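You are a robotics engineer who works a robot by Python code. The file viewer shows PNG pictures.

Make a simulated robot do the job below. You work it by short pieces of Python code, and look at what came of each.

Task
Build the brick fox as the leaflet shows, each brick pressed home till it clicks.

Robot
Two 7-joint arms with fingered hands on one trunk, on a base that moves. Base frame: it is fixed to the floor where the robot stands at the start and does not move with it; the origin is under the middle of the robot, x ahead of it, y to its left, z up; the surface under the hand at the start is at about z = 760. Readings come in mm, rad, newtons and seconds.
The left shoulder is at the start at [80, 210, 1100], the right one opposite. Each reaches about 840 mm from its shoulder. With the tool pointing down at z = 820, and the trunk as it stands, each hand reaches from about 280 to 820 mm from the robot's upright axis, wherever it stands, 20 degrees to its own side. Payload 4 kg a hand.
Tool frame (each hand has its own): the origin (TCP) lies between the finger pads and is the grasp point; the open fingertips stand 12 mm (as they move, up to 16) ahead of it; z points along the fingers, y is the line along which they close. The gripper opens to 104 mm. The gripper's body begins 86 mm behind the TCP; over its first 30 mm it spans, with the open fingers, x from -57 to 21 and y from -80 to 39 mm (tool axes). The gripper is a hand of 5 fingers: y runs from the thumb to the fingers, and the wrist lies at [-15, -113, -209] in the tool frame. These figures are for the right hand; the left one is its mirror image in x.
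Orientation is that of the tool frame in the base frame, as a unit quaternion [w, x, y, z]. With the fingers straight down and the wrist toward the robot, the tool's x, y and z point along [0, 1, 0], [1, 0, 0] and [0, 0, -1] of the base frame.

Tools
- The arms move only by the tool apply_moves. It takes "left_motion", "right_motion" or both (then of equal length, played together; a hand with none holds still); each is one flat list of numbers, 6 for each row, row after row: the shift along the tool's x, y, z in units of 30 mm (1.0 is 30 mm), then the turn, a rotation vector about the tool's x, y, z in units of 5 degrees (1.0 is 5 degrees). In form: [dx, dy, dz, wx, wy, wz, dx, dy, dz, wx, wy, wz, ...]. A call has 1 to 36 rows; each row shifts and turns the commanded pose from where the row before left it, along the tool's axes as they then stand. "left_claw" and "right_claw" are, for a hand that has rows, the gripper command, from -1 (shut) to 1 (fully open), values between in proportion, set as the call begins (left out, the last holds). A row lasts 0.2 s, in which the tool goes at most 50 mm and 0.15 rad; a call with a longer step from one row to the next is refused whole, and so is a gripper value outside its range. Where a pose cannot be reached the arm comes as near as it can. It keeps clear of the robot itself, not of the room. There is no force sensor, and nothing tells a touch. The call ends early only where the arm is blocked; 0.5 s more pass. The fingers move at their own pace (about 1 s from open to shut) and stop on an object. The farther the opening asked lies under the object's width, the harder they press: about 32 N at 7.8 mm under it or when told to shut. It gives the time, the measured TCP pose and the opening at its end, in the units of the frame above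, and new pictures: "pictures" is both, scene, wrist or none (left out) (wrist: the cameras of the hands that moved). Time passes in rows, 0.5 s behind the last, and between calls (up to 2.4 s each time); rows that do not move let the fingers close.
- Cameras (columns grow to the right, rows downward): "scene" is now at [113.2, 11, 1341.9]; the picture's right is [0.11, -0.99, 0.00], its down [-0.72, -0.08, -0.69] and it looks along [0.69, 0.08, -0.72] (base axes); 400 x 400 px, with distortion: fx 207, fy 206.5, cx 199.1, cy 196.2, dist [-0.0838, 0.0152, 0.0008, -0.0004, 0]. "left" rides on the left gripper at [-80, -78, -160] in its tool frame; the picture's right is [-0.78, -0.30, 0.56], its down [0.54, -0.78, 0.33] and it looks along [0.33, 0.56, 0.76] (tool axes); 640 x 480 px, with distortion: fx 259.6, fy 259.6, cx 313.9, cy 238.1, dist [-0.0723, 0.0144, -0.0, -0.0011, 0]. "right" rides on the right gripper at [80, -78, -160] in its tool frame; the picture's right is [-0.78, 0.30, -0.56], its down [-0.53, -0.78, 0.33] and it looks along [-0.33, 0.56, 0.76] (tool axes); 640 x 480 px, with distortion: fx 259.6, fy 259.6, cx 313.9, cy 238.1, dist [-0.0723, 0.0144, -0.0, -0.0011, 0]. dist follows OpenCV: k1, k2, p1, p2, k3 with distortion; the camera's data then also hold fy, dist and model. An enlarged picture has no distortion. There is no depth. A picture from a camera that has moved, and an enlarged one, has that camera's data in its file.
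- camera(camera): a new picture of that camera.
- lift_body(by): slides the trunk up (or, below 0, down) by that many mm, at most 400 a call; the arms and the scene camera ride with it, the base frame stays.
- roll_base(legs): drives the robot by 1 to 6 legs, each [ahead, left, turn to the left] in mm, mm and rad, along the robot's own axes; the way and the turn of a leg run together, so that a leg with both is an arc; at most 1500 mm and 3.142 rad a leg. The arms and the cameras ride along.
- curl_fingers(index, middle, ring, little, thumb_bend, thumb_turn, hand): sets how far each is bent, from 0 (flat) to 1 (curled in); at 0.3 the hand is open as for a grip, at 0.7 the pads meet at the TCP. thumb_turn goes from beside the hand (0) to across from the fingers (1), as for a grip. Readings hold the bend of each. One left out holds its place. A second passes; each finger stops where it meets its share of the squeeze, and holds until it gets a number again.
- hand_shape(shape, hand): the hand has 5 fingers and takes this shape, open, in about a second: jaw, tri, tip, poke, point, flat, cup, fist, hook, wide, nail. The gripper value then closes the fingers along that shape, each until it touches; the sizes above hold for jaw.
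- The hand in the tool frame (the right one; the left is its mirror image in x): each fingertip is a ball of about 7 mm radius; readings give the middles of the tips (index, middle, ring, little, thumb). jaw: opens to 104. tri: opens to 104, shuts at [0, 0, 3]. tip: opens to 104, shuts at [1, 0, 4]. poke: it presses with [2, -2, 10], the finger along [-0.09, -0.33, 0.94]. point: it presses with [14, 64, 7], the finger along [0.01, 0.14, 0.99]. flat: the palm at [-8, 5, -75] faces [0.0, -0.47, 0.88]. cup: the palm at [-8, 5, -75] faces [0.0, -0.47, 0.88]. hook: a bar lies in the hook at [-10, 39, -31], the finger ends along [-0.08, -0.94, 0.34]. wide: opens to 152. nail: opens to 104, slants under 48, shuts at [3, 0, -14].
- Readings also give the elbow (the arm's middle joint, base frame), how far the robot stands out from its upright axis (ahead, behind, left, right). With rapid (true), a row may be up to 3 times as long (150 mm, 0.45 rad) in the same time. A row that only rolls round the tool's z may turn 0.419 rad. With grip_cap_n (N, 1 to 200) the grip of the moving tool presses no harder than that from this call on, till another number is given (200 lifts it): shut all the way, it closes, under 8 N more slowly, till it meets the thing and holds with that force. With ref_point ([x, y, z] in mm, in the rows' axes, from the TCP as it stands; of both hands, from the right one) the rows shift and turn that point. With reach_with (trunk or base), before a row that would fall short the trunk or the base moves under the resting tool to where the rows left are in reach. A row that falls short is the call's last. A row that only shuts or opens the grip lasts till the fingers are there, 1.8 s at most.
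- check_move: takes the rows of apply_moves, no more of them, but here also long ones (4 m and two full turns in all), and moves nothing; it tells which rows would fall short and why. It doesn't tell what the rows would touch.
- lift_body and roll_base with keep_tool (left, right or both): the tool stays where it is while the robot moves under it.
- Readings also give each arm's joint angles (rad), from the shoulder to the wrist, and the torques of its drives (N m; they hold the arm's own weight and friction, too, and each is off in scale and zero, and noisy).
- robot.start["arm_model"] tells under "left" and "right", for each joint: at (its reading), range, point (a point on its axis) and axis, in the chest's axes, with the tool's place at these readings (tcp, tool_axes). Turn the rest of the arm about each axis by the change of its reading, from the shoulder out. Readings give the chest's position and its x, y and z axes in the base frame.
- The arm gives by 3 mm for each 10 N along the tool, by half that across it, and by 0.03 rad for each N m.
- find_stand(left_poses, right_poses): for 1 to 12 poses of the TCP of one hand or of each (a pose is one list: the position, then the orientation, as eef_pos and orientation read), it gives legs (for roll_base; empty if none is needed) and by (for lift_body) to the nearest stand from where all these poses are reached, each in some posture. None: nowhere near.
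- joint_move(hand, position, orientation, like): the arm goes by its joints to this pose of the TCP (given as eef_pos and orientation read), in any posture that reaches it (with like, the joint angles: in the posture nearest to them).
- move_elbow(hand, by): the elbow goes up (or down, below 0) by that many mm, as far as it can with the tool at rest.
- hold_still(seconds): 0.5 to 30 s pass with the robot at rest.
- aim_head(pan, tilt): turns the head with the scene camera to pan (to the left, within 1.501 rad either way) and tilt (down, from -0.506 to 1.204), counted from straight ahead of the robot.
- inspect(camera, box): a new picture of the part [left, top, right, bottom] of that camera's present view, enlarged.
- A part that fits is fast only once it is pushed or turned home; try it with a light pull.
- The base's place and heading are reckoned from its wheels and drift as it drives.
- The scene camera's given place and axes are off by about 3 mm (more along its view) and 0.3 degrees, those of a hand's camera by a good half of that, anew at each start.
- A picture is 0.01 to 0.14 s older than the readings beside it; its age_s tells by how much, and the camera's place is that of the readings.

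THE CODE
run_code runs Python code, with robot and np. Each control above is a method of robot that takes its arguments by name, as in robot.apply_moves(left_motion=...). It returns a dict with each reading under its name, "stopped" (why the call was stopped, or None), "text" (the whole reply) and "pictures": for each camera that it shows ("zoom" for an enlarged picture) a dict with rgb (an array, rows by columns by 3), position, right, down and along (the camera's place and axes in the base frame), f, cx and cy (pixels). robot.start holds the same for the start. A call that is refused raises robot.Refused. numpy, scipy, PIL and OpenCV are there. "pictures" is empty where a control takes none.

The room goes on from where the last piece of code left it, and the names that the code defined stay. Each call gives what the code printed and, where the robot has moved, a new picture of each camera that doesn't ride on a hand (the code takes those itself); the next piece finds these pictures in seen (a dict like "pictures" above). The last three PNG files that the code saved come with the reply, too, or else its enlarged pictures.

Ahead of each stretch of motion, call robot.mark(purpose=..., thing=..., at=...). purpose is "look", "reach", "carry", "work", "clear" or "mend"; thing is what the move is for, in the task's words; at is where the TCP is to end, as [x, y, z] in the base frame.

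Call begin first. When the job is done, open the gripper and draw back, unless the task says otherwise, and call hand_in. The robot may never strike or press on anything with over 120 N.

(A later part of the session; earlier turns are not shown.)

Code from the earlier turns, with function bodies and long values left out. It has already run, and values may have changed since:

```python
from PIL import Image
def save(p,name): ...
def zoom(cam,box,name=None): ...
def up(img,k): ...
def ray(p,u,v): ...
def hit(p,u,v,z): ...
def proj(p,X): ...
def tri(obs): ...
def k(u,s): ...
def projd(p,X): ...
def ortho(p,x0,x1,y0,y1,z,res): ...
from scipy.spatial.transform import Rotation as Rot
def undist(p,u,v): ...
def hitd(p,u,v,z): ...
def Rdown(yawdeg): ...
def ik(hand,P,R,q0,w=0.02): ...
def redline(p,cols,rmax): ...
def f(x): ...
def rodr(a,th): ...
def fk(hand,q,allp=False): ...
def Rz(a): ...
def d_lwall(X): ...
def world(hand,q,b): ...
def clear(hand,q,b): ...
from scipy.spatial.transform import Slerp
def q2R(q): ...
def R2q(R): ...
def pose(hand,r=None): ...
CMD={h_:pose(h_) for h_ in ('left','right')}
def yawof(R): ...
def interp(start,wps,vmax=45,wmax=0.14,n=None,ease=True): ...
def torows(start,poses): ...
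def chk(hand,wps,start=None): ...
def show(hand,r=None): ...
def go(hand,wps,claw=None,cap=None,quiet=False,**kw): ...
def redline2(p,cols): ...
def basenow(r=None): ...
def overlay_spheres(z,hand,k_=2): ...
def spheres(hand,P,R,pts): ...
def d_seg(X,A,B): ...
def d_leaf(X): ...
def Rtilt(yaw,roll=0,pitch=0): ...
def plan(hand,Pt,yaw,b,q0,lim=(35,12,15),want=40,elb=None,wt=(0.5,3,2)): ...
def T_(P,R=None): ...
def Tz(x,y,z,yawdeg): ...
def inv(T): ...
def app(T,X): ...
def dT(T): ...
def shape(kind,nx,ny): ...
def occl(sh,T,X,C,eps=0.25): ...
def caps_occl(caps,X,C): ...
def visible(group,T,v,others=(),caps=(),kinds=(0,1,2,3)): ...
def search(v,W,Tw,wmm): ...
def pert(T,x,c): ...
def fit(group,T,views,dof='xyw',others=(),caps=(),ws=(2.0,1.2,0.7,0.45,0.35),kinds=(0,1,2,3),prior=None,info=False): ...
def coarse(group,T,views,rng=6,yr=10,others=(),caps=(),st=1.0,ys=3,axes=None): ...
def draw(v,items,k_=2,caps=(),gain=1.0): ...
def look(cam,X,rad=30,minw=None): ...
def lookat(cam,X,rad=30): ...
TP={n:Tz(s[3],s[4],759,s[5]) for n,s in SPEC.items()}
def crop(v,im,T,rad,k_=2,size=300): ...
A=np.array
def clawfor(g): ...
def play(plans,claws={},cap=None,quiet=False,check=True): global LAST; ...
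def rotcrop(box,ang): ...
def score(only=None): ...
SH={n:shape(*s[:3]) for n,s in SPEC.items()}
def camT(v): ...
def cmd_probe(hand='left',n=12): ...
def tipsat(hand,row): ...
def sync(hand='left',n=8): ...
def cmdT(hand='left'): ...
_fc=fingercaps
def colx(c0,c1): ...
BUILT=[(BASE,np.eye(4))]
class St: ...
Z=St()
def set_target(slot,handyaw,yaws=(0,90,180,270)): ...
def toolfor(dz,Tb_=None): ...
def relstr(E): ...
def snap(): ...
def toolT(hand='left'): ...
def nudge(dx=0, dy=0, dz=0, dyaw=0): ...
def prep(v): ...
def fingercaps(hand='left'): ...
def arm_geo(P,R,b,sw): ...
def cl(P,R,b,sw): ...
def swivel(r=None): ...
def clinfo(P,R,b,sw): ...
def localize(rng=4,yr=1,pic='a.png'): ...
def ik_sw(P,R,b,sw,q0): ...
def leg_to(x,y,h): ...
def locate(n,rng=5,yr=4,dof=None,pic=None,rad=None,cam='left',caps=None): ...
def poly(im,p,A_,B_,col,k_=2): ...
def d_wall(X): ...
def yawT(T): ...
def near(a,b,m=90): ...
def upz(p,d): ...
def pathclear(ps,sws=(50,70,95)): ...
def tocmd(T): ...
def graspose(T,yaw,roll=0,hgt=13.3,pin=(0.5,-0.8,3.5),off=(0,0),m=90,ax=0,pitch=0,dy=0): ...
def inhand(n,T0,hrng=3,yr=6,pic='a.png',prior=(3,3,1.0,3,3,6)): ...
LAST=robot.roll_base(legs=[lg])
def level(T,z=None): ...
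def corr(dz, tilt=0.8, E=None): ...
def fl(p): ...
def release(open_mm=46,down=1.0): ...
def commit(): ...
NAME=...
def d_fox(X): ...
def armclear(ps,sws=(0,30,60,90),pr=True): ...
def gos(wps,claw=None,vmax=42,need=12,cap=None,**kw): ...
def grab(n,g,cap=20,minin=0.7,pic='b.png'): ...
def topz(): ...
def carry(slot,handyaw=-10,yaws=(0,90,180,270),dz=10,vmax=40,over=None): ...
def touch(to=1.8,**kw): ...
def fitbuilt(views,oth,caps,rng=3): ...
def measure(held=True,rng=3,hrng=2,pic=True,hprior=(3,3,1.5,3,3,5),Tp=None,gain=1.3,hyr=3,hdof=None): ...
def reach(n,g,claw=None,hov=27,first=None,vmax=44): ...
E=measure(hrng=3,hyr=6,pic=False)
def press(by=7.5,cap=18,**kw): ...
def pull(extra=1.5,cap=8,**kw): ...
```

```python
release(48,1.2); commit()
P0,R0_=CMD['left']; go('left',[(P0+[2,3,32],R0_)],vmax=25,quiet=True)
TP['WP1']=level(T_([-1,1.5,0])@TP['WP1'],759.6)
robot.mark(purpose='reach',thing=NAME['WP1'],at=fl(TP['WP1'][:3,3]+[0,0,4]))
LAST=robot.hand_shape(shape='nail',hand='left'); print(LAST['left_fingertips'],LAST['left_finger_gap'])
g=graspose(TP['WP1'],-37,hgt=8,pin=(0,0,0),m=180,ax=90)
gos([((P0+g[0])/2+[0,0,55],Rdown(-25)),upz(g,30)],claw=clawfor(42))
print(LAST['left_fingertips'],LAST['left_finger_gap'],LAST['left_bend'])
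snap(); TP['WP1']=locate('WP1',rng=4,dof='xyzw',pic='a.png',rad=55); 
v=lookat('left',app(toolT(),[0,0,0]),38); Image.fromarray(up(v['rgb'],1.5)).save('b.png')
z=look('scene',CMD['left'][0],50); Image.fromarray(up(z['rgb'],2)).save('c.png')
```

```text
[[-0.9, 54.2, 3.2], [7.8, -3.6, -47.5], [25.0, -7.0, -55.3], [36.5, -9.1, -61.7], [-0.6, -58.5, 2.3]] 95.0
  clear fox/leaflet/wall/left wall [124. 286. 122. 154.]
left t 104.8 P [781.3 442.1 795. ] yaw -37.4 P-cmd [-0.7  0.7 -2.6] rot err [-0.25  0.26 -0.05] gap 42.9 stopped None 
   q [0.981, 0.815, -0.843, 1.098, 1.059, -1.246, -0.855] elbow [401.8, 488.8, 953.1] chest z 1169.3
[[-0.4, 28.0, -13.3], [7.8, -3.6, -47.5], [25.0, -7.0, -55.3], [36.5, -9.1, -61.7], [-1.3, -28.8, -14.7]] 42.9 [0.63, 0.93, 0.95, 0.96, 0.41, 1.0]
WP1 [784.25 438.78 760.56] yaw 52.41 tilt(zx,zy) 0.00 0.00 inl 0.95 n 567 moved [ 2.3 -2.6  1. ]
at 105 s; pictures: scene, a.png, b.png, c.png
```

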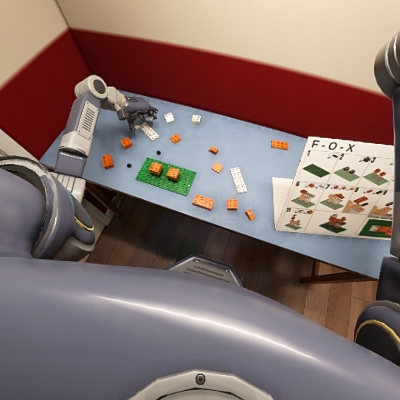

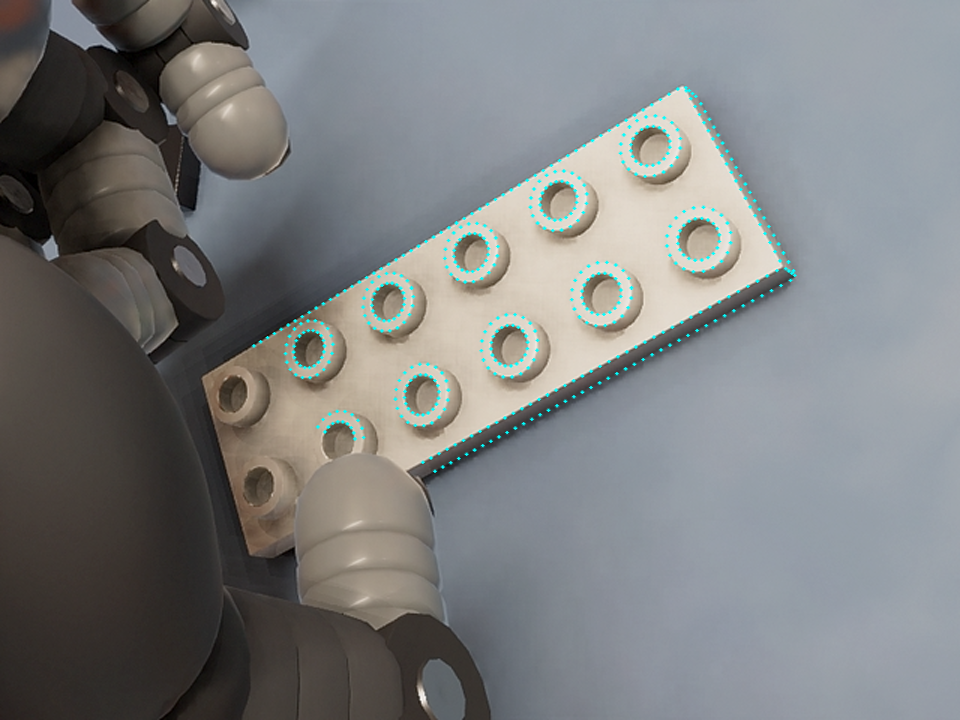

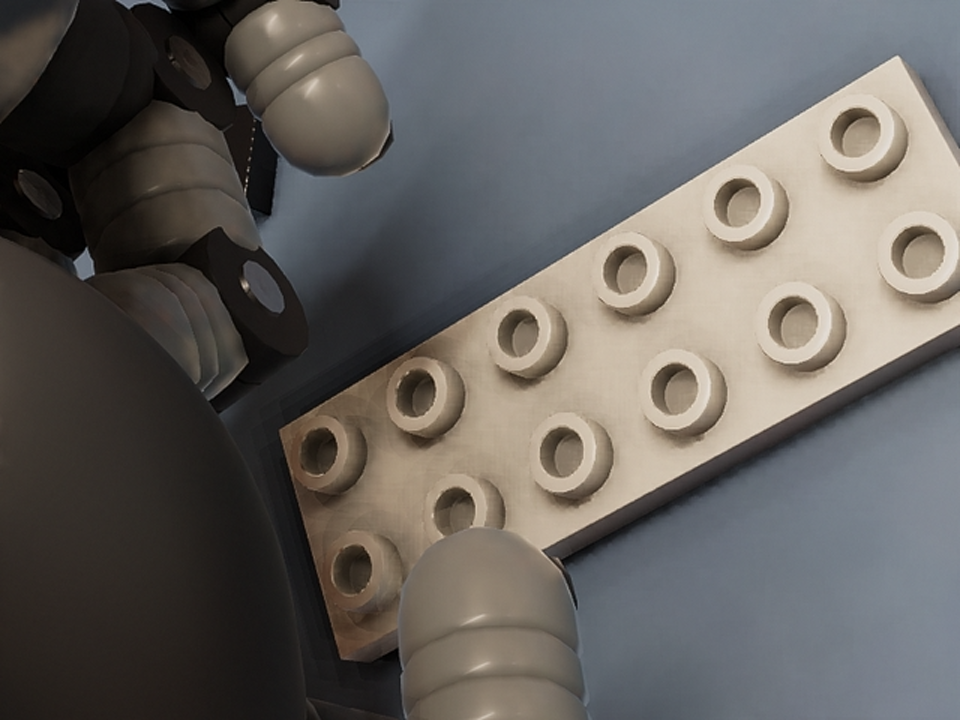

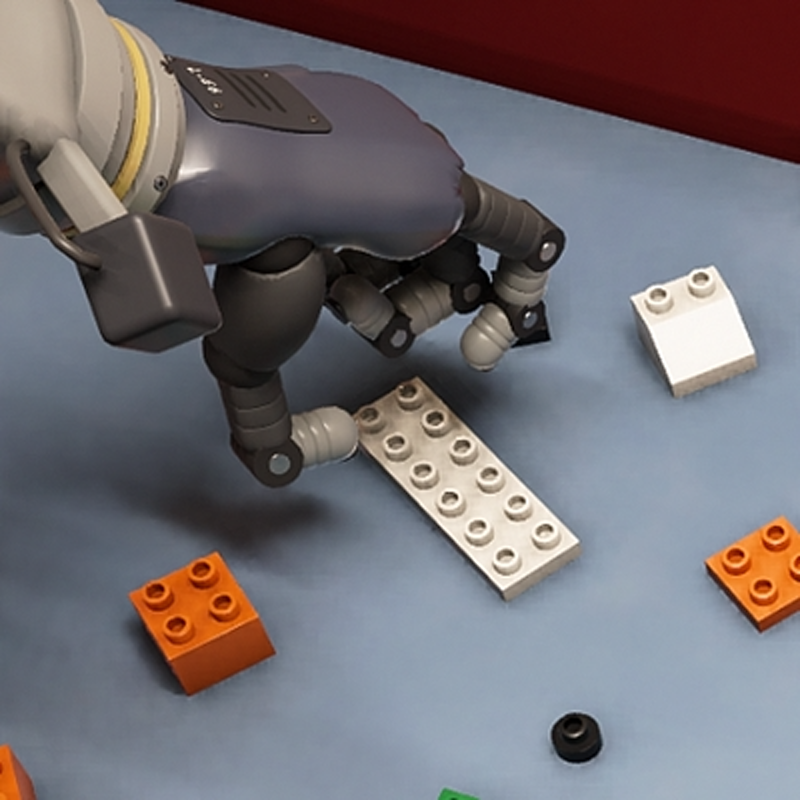

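```python
_fc_old=_fc
def _fc(hand='left'):
    if LAST[hand+'_shape']!='nail' or LAST[hand+'_fingertips'][4][2]>-6: return _fc_old(hand)
    T=toolT(hand); tips=np.array(LAST[hand+'_fingertips']); caps=[]
    for tp,j1,j2,r2 in ((tips[0],tips[0]+[-1,14,-12],A([-10,45,-62.]),12),(tips[4],tips[4]+[0,-22,-11],A([0,-42,-62.]),17)):
        for t in np.linspace(0,1,5): caps.append((app(T,tp+(j1-tp)*t),7.3+2*t))
        for t in np.linspace(0,1,7): caps.append((app(T,j1+(j2-j1)*t),10+(r2-10)*t))
    caps.append((app(T,tips[1]+[0,8,4]),10)); caps.append((app(T,tips[1]+[0,22,5]),11))
    return caps
Tw=tocmd(TP['WP1']); print(dT(Tw))
g=graspose(Tw,-37,hgt=7.0,pin=(-0.4,-0.9,-14),m=180,ax=90,pitch=-1.0); print(g[0])
play({'left':[upz(g,22),upz(g,9),upz(g,2.5),g]}); print(LAST['left_joint torques'],LAST['left_fingertips'])
snap(); T=locate('WP1',rng=3,dof='xyzw',pic='a.png',rad=50); print('by cmd',dT(tocmd(T)),'in tool',(inv(Z.tT)@T)[:3,3])
z=look('scene',CMD['left'][0]+[0,0,15],40); Image.fromarray(up(z['rgb'],2)).save('c.png')
```

```text
[784.78 437.73 761.81] yaw 52.36 tilt(zx,zy) -0.24 -0.41
[785.90302146 437.30270278 754.82722829]
left t 106.1 P [786.3 438.8 753.8] yaw -37.8 P-cmd [ 0.4  1.5 -1. ] rot err [-0.01 -0.02 -0.15] gap 42.9 stopped None 
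   q [0.944, 0.77, -0.831, 0.995, 1.068, -1.148, -0.958] elbow [404.0, 476.0, 945.7] chest z 1169.3
[-0.68, 11.98, 4.33, 5.73, 0.69, 0.4, 0.19] [[-0.4, 28.0, -13.3], [7.8, -3.6, -47.5], [25.0, -7.0, -55.3], [36.5, -9.1, -61.7], [-1.3, -28.8, -14.7]]
WP1 [784.13 437.56 759.46] yaw 52.38 tilt(zx,zy) 0.00 0.00 inl 0.92 n 456 moved [-0.1 -1.2 -1.1]
by cmd [783.99 438.33 761.42] yaw 52.59 tilt(zx,zy) -0.24 -0.25 in tool [-0.35863336 -2.02823509 -6.63249755]
at 106 s; pictures: scene, a.png, c.png
```

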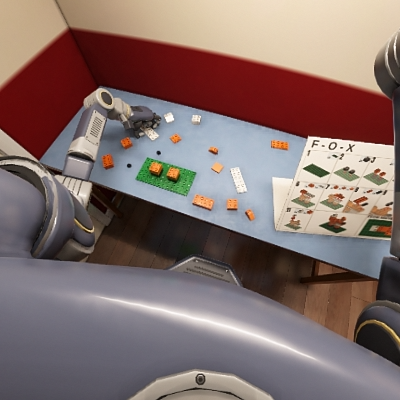

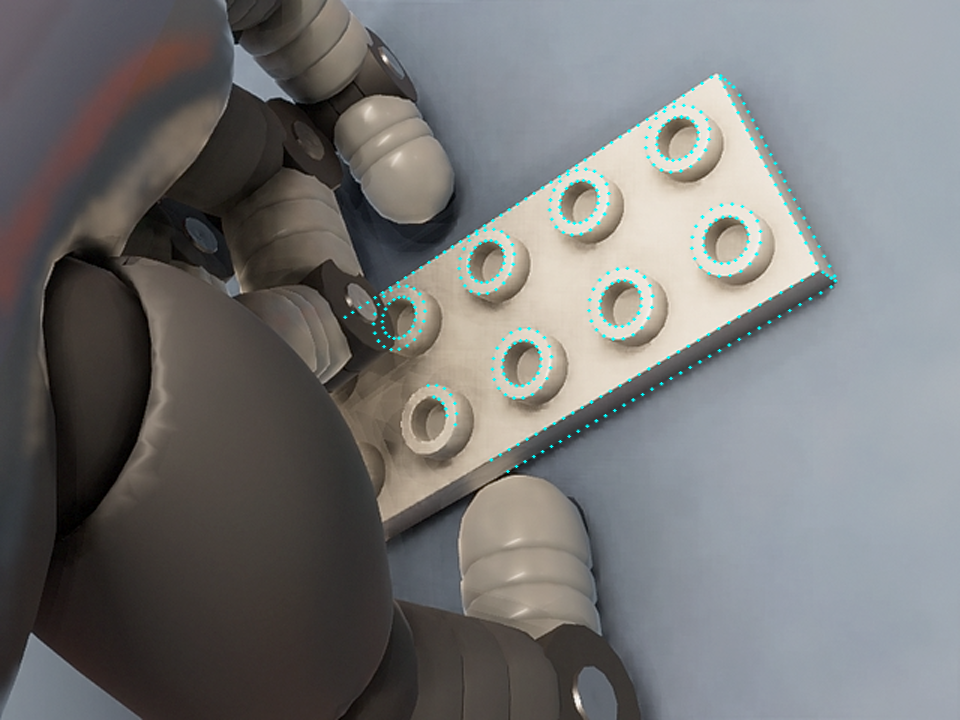

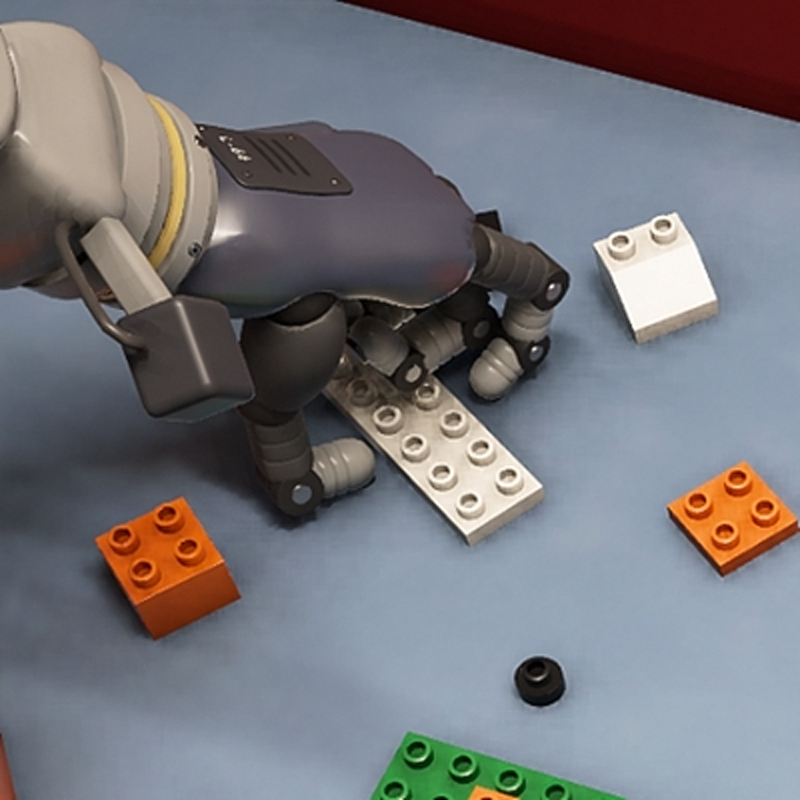

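```python
T0=tocmd(T); g2=(g[0]+[0,0,-0.6]+g[1]@[0,-0.8,0],g[1])
play({'left':[g2,g2]},{'left':-1},cap=5); print(LAST['left_fingertips'])
inhand('WP1',T0,pic='a.png')
robot.mark(purpose='carry',thing='white 2x6 plate onto the legs',at=[602,317,800])
play({'left':[upz(g2,8),upz(g2,16),upz(g2,24)]}); print(LAST['left_fingertips'])
inhand('WP1',cmdT()@Z.H,pic='b.png',prior=(3,3,2,8,8,8))
z=look('scene',CMD['left'][0]+[0,0,15],50); Image.fromarray(up(z['rgb'],2)).save('c.png')
```

```text
left t 107.8 P [787.2 438.  754.4] yaw -37.9 P-cmd [1.9 0.2 0.2] rot err [-0.01 -0.03 -0.25] gap 25.3 stopped None 
   q [0.946, 0.77, -0.831, 0.995, 1.068, -1.15, -0.958] elbow [404.9, 477.6, 945.7] chest z 1169.3
[[-3.4, 20.0, -13.0], [7.6, -3.9, -54.0], [23.8, -7.3, -62.1], [36.1, -7.9, -67.8], [-2.8, -23.2, -13.9]]
  held [783.23 438.70 758.80] yaw 52.13 tilt(zx,zy) -0.20 -0.19 inl 0.95 in tool [-0.81 -1.91 -5.76] tips [[-3.4, 20.0, -13.0], [7.6, -3.9, -54.0], [-2.8, -23.2, -13.9]]
left t 108.9 P [785.2 437.9 777.3] yaw -37.9 P-cmd [-0.1  0.1 -0.9] rot err [-0.16  0.03 -0.25] gap 24.8 stopped None 
   q [0.96, 0.785, -0.824, 1.056, 1.058, -1.203, -0.909] elbow [404.7, 481.1, 946.8] chest z 1169.2
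[[-3.1, 19.9, -12.9], [8.6, -3.2, -56.6], [25.4, -5.8, -62.6], [37.4, -6.5, -69.1], [-2.0, -22.1, -14.7]]
  held [782.28 438.43 781.87] yaw 46.64 tilt(zx,zy) -1.54 -2.09 inl 0.5 in tool [-1.99 -2.54 -4.39] tips [[-3.1, 19.9, -12.9], [8.6, -3.2, -56.6], [-2.0, -22.1, -14.7]]
at 109 s; pictures: scene, a.png, b.png, c.png
```

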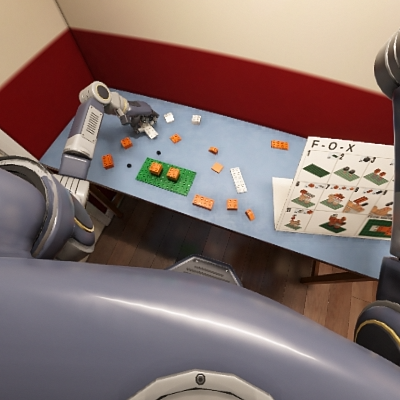

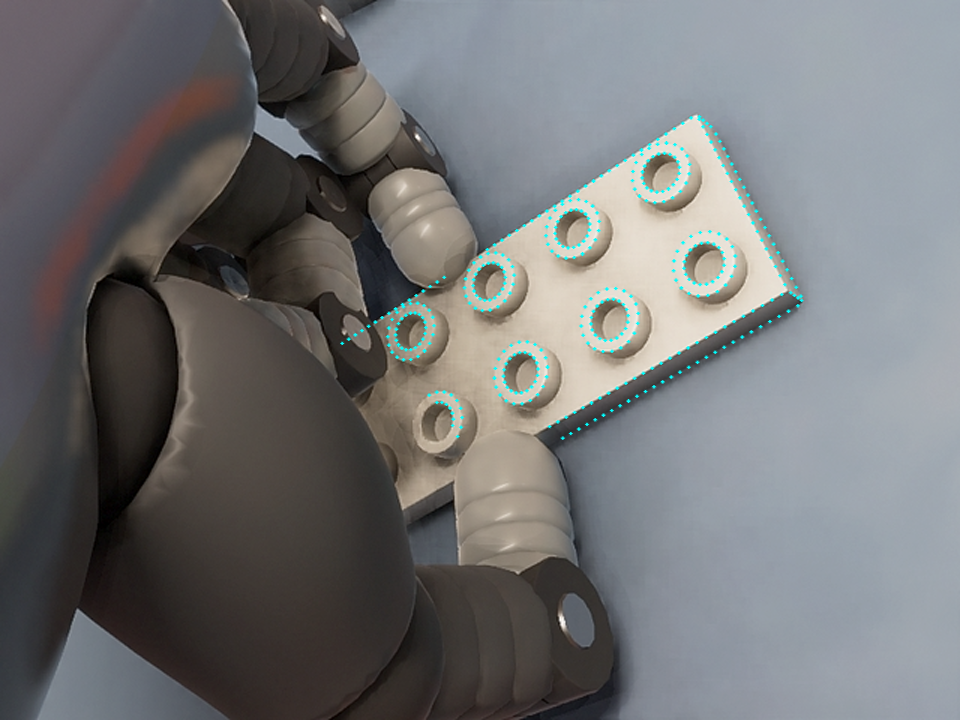

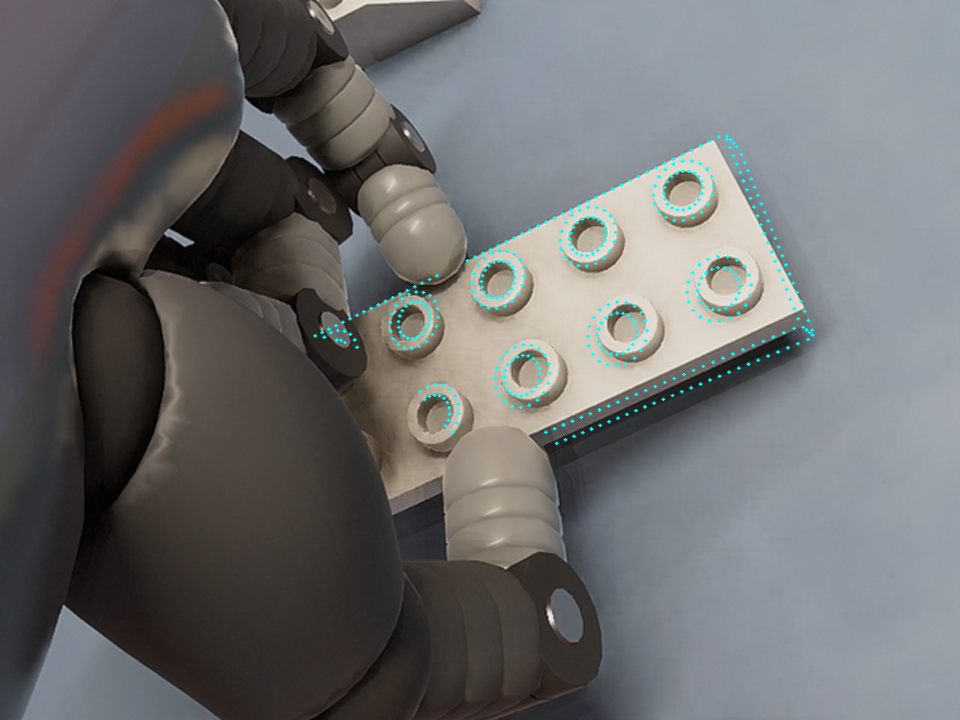

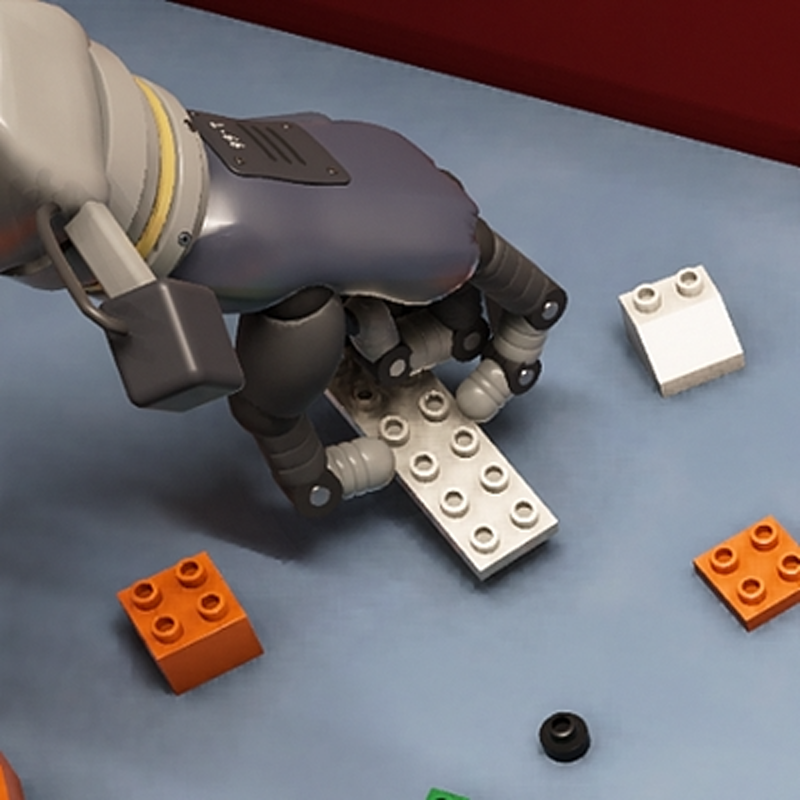

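```python
def multifit(sh,T0,v,caps,oth=(),rolls=(0,),pitches=(0,),hrng=3,yr=6,prior=(4,4,3,8,8,8)):
    tT=Z.tT; c=app(T0,[0,0,sh['h']*0.7]); best=None; rd=sh['kind']=='round'
    for ro in rolls:
        for pi_ in pitches:
            T=pert(T0,np.r_[0,0,0,tT[:3,:3]@[pi_,ro,0]],c)
            T=coarse(sh,T,[v],rng=hrng,yr=0 if rd else yr,ys=2,others=oth,caps=caps,st=0.75)
            T=fit(sh,T,[v],'xyzuv' if rd else 'xyzuvw',others=oth,caps=caps,prior=prior,ws=(1.3,1.0,0.8,0.6,0.45,0.35,0.3,0.3)); s=fit.q['inl']
            if best is None or s>best[0]: best=(s,T,fit.q)
            if s>0.92: break
        if best[0]>0.92: break
    fit.q=best[2]; return best[1]
def inhand(n,T0,hrng=3,yr=6,pic='a.png',prior=(4,4,2,6,6,6),rolls=(0,-5,5,-10,10,-16,16),pitches=(0,-5,5)):
    tT=snap(); caps=fingercaps(); sh=SH[n]; T0=tT@inv(cmdT())@T0
    v=lookat('left',T0[:3,3]+[0,0,sh['h']/2],max(26,sh['a']+8)); inhand.v=v
    T=multifit(sh,T0,v,caps,rolls=rolls,pitches=pitches,hrng=hrng,yr=yr,prior=prior)
    Z.n=n; Z.H=inv(tT)@T; print('  held',dT(T),'inl',fit.q['inl'],'in tool',Z.H[:3,3].round(2),'tips',np.array(LAST['left_fingertips'])[[0,1,4]].tolist())
    if pic: Image.fromarray(draw(v,[(sh,T)],caps=caps,gain=1.3,k_=1.5)).save(pic)
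    return fit.q['inl']
inhand('WP1',T_([0,0,24])@T0)
Image.fromarray(draw(z,[(SH['WP1'],Z.tT@Z.H)],k_=2)).save('b.png')
```

```text
held [784.18 439.72 781.06] yaw 52.55 tilt(zx,zy) -7.71 -10.08 inl 0.94 in tool [ 0.2  -1.84 -3.59] tips [[-3.1, 19.9, -12.9], [8.6, -3.2, -56.6], [-2.0, -22.1, -14.7]]
at 109 s; pictures: a.png, b.png
```

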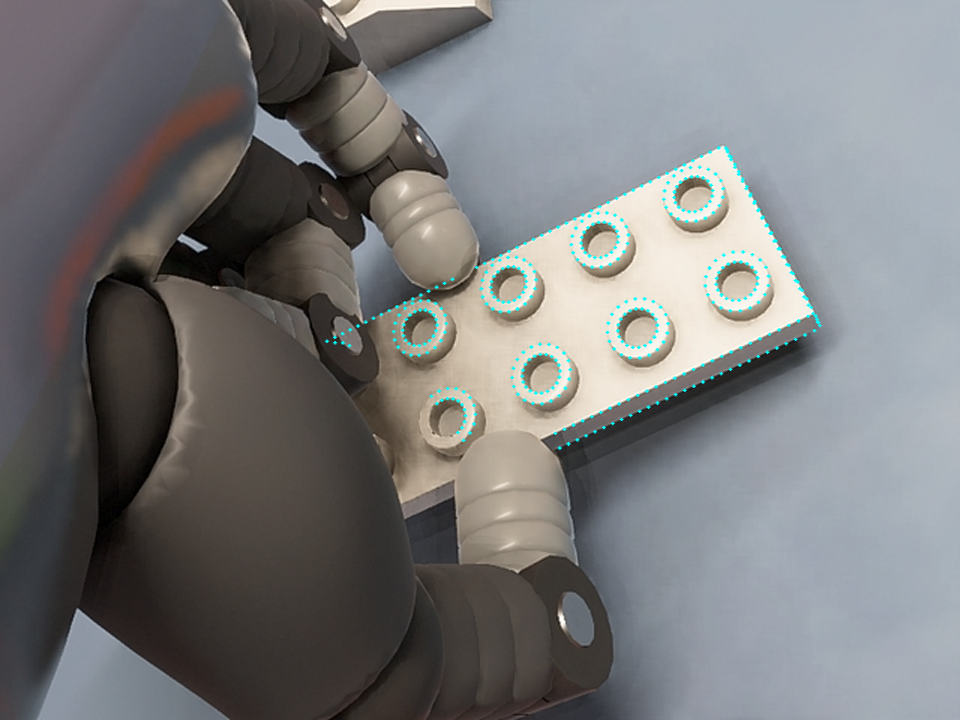

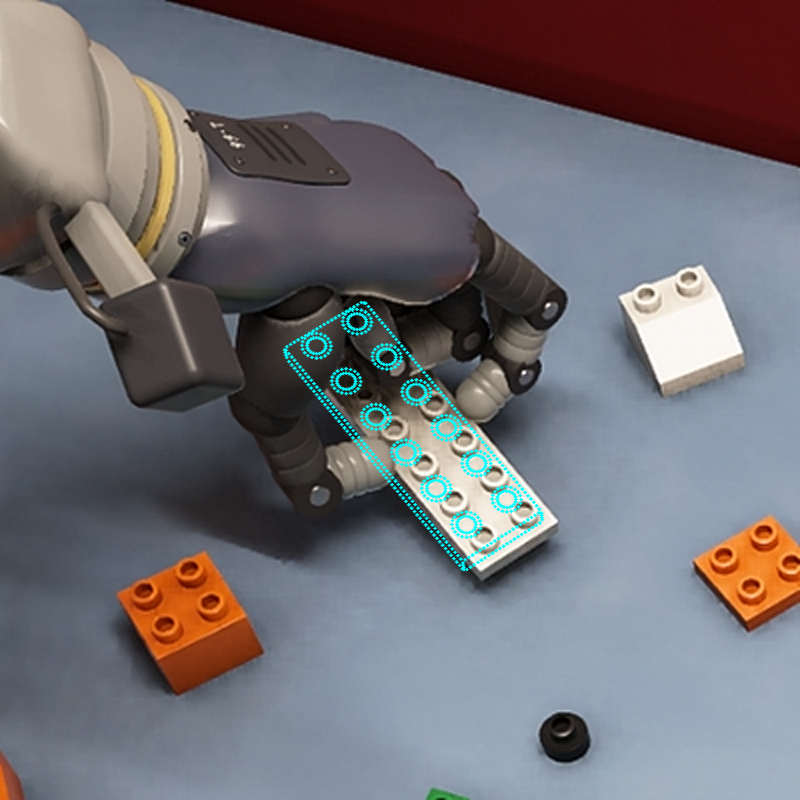

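```python
def measure(held=True,rng=3,hrng=2,pic=True,hprior=(3,3,2,4,4,5),Tp=None,gain=1.3,hyr=4,rolls=(0,-5,5,-10,10),pitches=(0,-5,5)):
    Z.cmdm=CMD['left']; tT=snap(); caps=fingercaps(); sh=SH[Z.n]; Th=tT@Z.H if Tp is None else Tp
    v1=lookat('left',Th[:3,3]+[0,0,sh['h']/2],max(26,sh['a']+8))
    top=max(Tl[2,3]+s['h'] for s,Tl in BUILT); v2=lookat('left',Z.Tb0[:3,3]+[0,0,top*0.5],85)
    Tb_,qb=fitbuilt([v2,v1],[(sh,Th)],caps,rng)
    ob=[(s,Tb_@Tl) for s,Tl in BUILT]
    if Tp is not None: Th=Tb_@inv(Z.Tb0)@Tp
    Th=multifit(sh,Th,v1,caps,ob,rolls=rolls,pitches=pitches,hrng=hrng,yr=hyr,prior=hprior); qh=fit.q
    Z.Tb=Tb_; Z.Th=Th; Z.v=(v1,v2); Hn=inv(tT)@Th; Z.q=(qb['inl'],qh['inl'])
    sl=relstr(inv(Z.H)@Hn)
    if held: Z.H=Hn
    E=inv(Tb_@T_(Z.Tl[:3,3]))@Th@inv(T_([0,0,0],Z.Tl[:3,:3])); Z.E=E; Z.Tbc=cmdT()@inv(tT)@Tb_
    print('  OFFSET',relstr(E),' inl',Z.q,'sd',qh['sd'][:3]); print('     slip',sl if held else '-','| plate by cmd',dT(Z.Tbc))
    if qb['inl']>0.65: Z.Tb0=level(Z.Tbc,759.7)
    if pic: Image.fromarray(np.hstack([draw(v_,[(sh,Th),(BUILT,Tb_)],k_=1.25,caps=caps,gain=gain) for v_ in (v1,v2)])).save('a.png' if pic is True else pic)
    return E
set_target('belly',-10,(0,180)); h=toolfor(13,level(Z.Tb0,759.6)); P0,R0_=CMD['left']; print(h)
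sl=Slerp([0,1],Rot.from_matrix([R0_,h[1]]))
gos([(P0+[-12,-8,36],sl(0.25).as_matrix()),(h[0]+[60,42,20],sl(0.8).as_matrix()),(h[0]+[8,6,12],h[1]),h],vmax=28)
measure(hrng=3,hyr=6); print(LAST['left_fingertips'])
```

```text
(array([603.77859935, 315.71769453, 813.98328501]), array([[ 0.15698499,  0.98742131, -0.01883793],
       [ 0.96137572, -0.15715503, -0.22596241],
       [-0.22608058,  0.01736238, -0.97395386]]))
  clear fox/leaflet/wall/left wall [103. 337. 122. 152.]
left t 111.6 P [604.8 314.7 814.7] yaw -9.1 P-cmd [ 1.  -1.   0.7] rot err [ 0.11 -0.06 -0.06] gap 24.8 stopped None 
   q [1.377, -0.106, -0.881, 2.058, 0.431, -1.508, -0.428] elbow [257.4, 278.4, 870.6] chest z 1169.7
  OFFSET dx 1.48 dy 0.11 dz 12.66 | rx 0.48 ry 2.08 yaw -0.80  inl (0.81, 0.96) sd [0.14, 0.06, 0.24]
     slip dx 0.08 dy 0.06 dz -0.34 | rx -0.05 ry -2.25 yaw 0.09 | plate by cmd [601.73 318.80 759.61] yaw -97.99 tilt(zx,zy) 0.38 -0.22
[[-3.1, 19.9, -12.9], [8.6, -3.2, -56.6], [25.4, -5.8, -62.6], [37.4, -6.5, -69.1], [-2.0, -22.1, -14.7]]
at 112 s; pictures: scene, a.png
```

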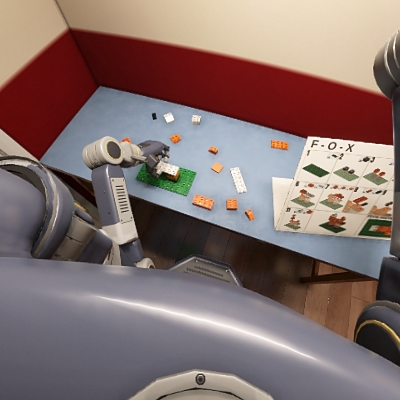

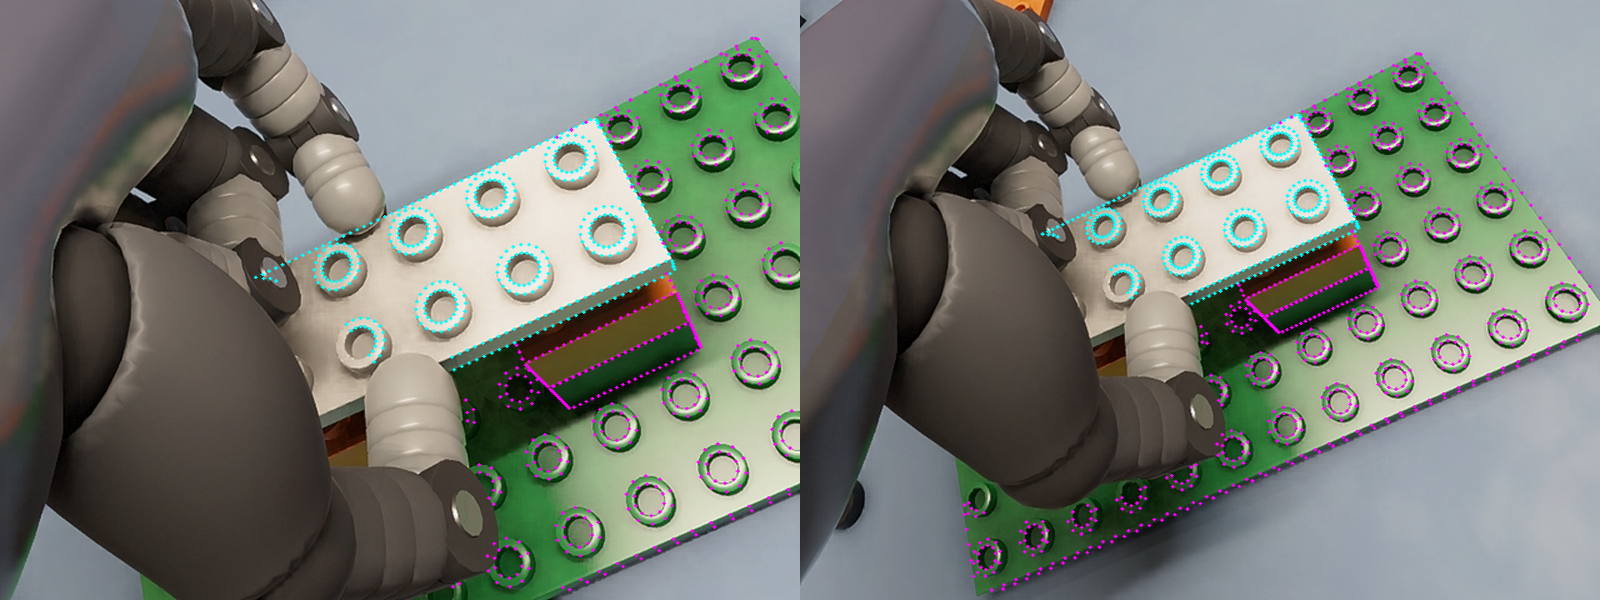

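```python
print(touch(to=2.3)); print(LAST['left_fingertips'])
```

```text
touch, torques [-1.26, 1.44, 1.43, 4.66, 0.39, 0.42, 0.1]
  OFFSET dx 0.16 dy -0.19 dz 3.86 | rx 0.14 ry -0.02 yaw 0.09  inl (0.8, 0.97) sd [0.14, 0.06, 0.24]
     slip dx -0.01 dy -0.04 dz 0.13 | rx -0.21 ry 0.32 yaw -0.04 | plate by cmd [602.19 318.95 758.17] yaw -98.14 tilt(zx,zy) 0.20 -0.31
True
[[-3.1, 19.9, -12.9], [8.6, -3.2, -56.6], [25.4, -5.8, -62.6], [37.4, -6.5, -69.1], [-2.0, -22.1, -14.7]]
at 112 s; pictures: scene, a.png
```

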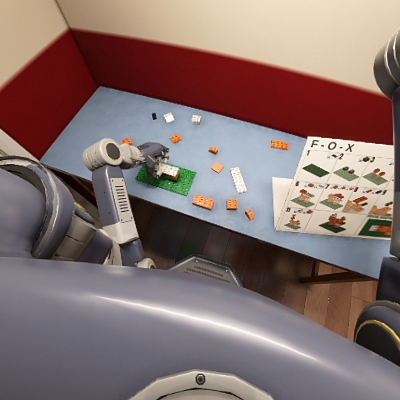

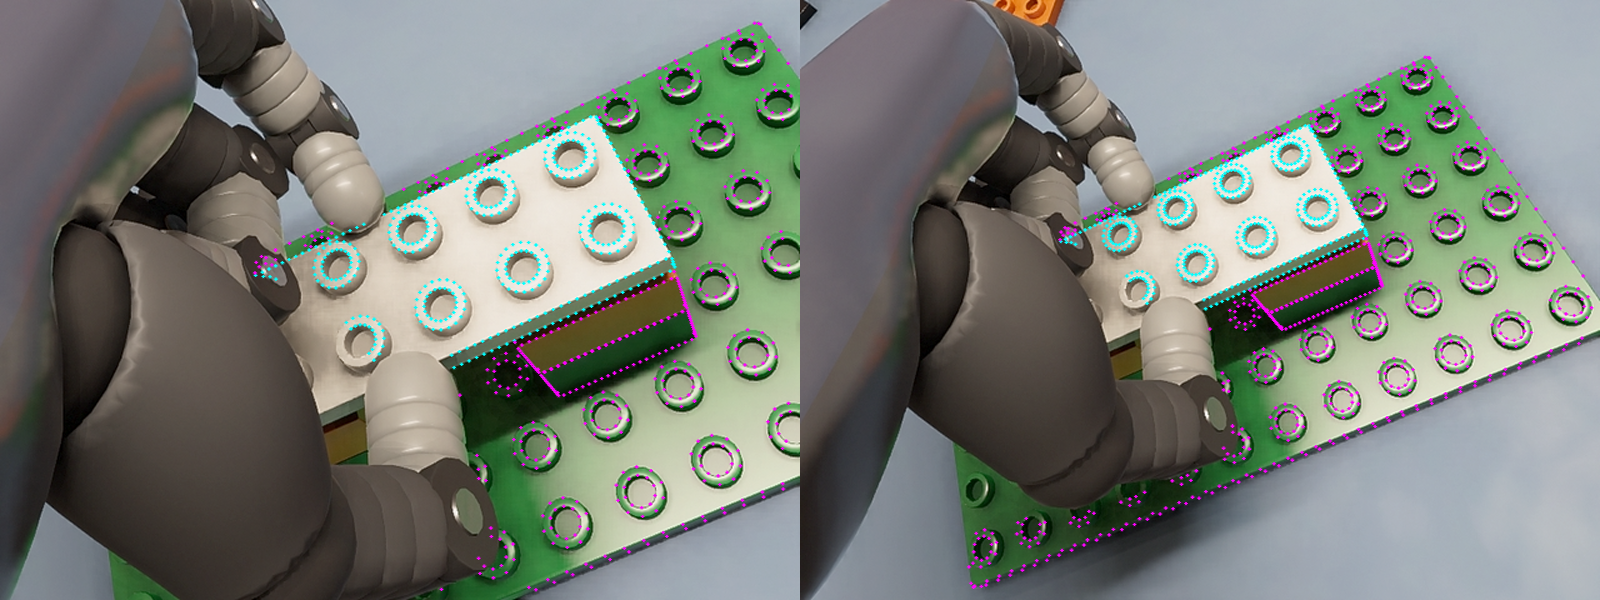

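```python
print(press(by=8,cap=20)); print(LAST['left_fingertips'])
```

```text
press, torques [-1.02, 0.06, 1.96, 0.28, -1.03, -0.37, -0.13]
  OFFSET dx 0.17 dy -0.12 dz 3.07 | rx 0.55 ry -0.27 yaw -0.04  inl (0.78, 0.97) sd [0.14, 0.06, 0.24]
     slip dx -0.56 dy -0.18 dz 1.07 | rx -0.05 ry 0.41 yaw -0.11 | plate by cmd [601.90 318.28 752.02] yaw -98.12 tilt(zx,zy) 0.58 -0.19
  squeeze of the arm 7.6 mm
False
[[-3.6, 20.4, -13.4], [7.8, -2.0, -58.3], [25.0, -4.8, -65.6], [37.2, -5.9, -70.1], [-2.8, -21.6, -15.1]]
at 114 s; pictures: scene, a.png
```

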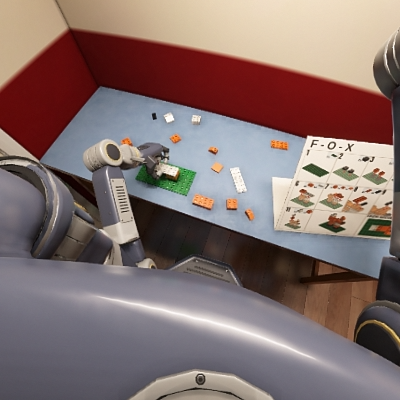

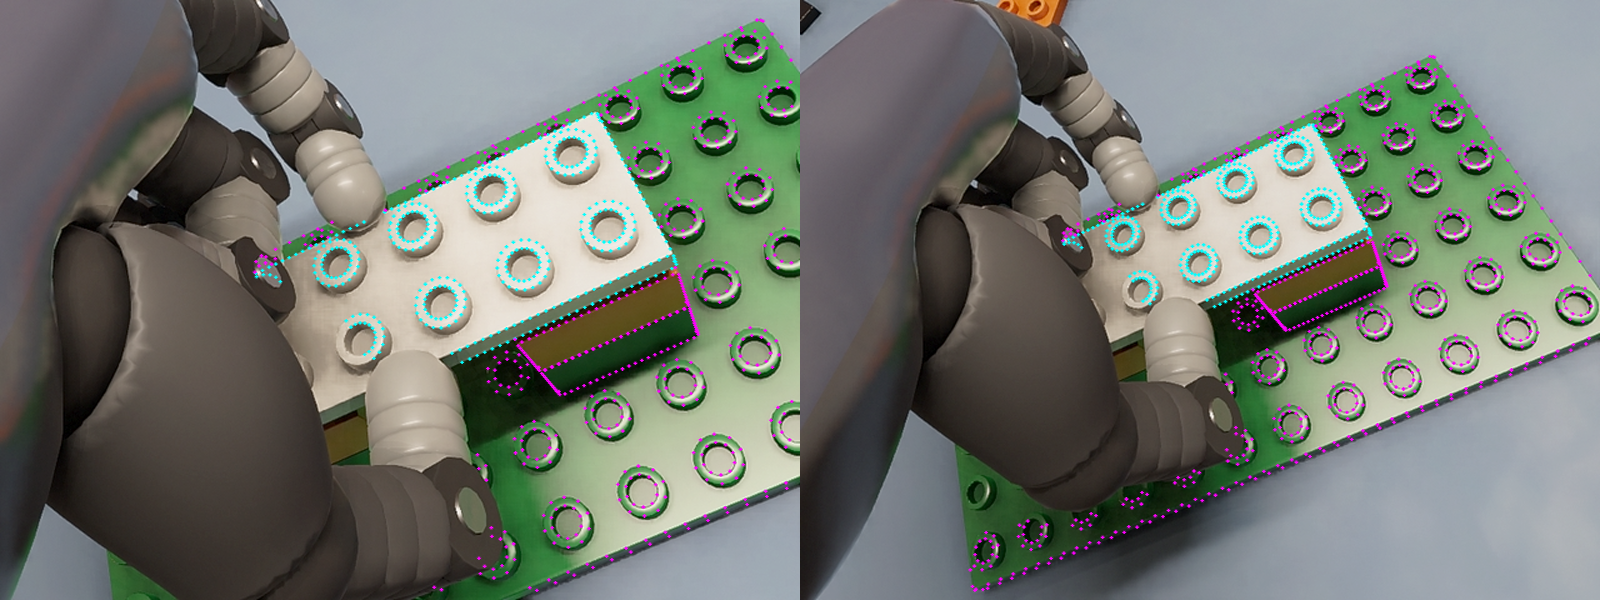

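```python
print(press(by=6,cap=26)); print(LAST['left_fingertips'])
```

```text
press, torques [-1.96, -0.88, 1.23, -2.0, -1.08, -0.69, -0.28]
  OFFSET dx 0.21 dy -0.09 dz 0.14 | rx 0.49 ry -0.19 yaw -0.07  inl (0.79, 0.96) sd [0.14, 0.06, 0.23]
     slip dx -1.21 dy 0.09 dz 1.21 | rx 0.02 ry -0.09 yaw -0.28 | plate by cmd [601.69 317.14 750.17] yaw -98.36 tilt(zx,zy) 0.53 -0.20
  squeeze of the arm 9.4 mm
True
[[-4.1, 19.3, -14.1], [7.8, -2.0, -58.3], [25.0, -4.8, -65.6], [37.2, -5.9, -70.1], [-4.3, -21.7, -15.4]]
at 114 s; pictures: scene, a.png
```

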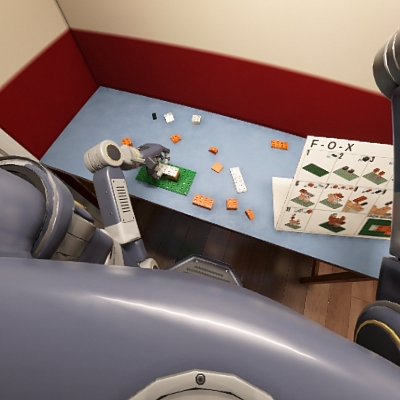

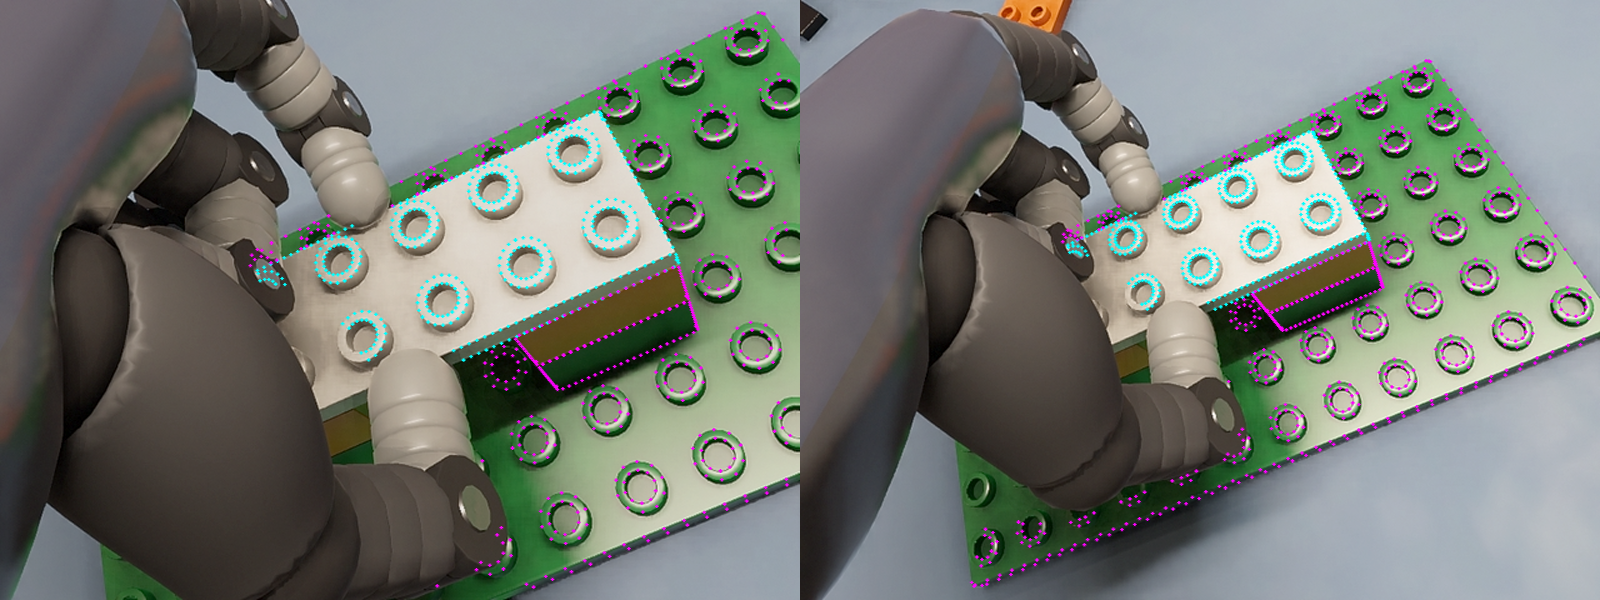

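```python
print(press(by=4,cap=26,pic=False))
print(pull(2.5,cap=10)); print(LAST['left_fingertips'])
```

```text
press, torques [-1.39, -0.35, 1.51, 0.09, -0.98, -0.35, -0.19]
  OFFSET dx 0.23 dy 0.01 dz 0.02 | rx 0.55 ry -0.28 yaw -0.13  inl (0.78, 0.96) sd [0.14, 0.06, 0.23]
     slip dx 0.29 dy 0.03 dz 3.18 | rx -0.04 ry 0.08 yaw 0.01 | plate by cmd [601.59 317.48 749.47] yaw -98.31 tilt(zx,zy) 0.55 -0.22
  squeeze of the arm 10.1 mm
True
pull
  OFFSET dx 0.19 dy -0.03 dz 0.18 | rx 0.37 ry -0.25 yaw -0.08  inl (0.82, 0.95) sd [0.14, 0.06, 0.24]
     slip dx 1.37 dy 0.27 dz -0.17 | rx 1.76 ry 0.39 yaw 0.56 | plate by cmd [600.29 318.68 761.79] yaw -97.79 tilt(zx,zy) 2.17 -0.02
True
[[-2.4, 19.8, -13.1], [8.2, -1.8, -58.4], [24.8, -3.6, -65.3], [37.2, -5.9, -70.1], [-2.2, -22.8, -14.4]]
at 117 s; pictures: scene, a.png
```

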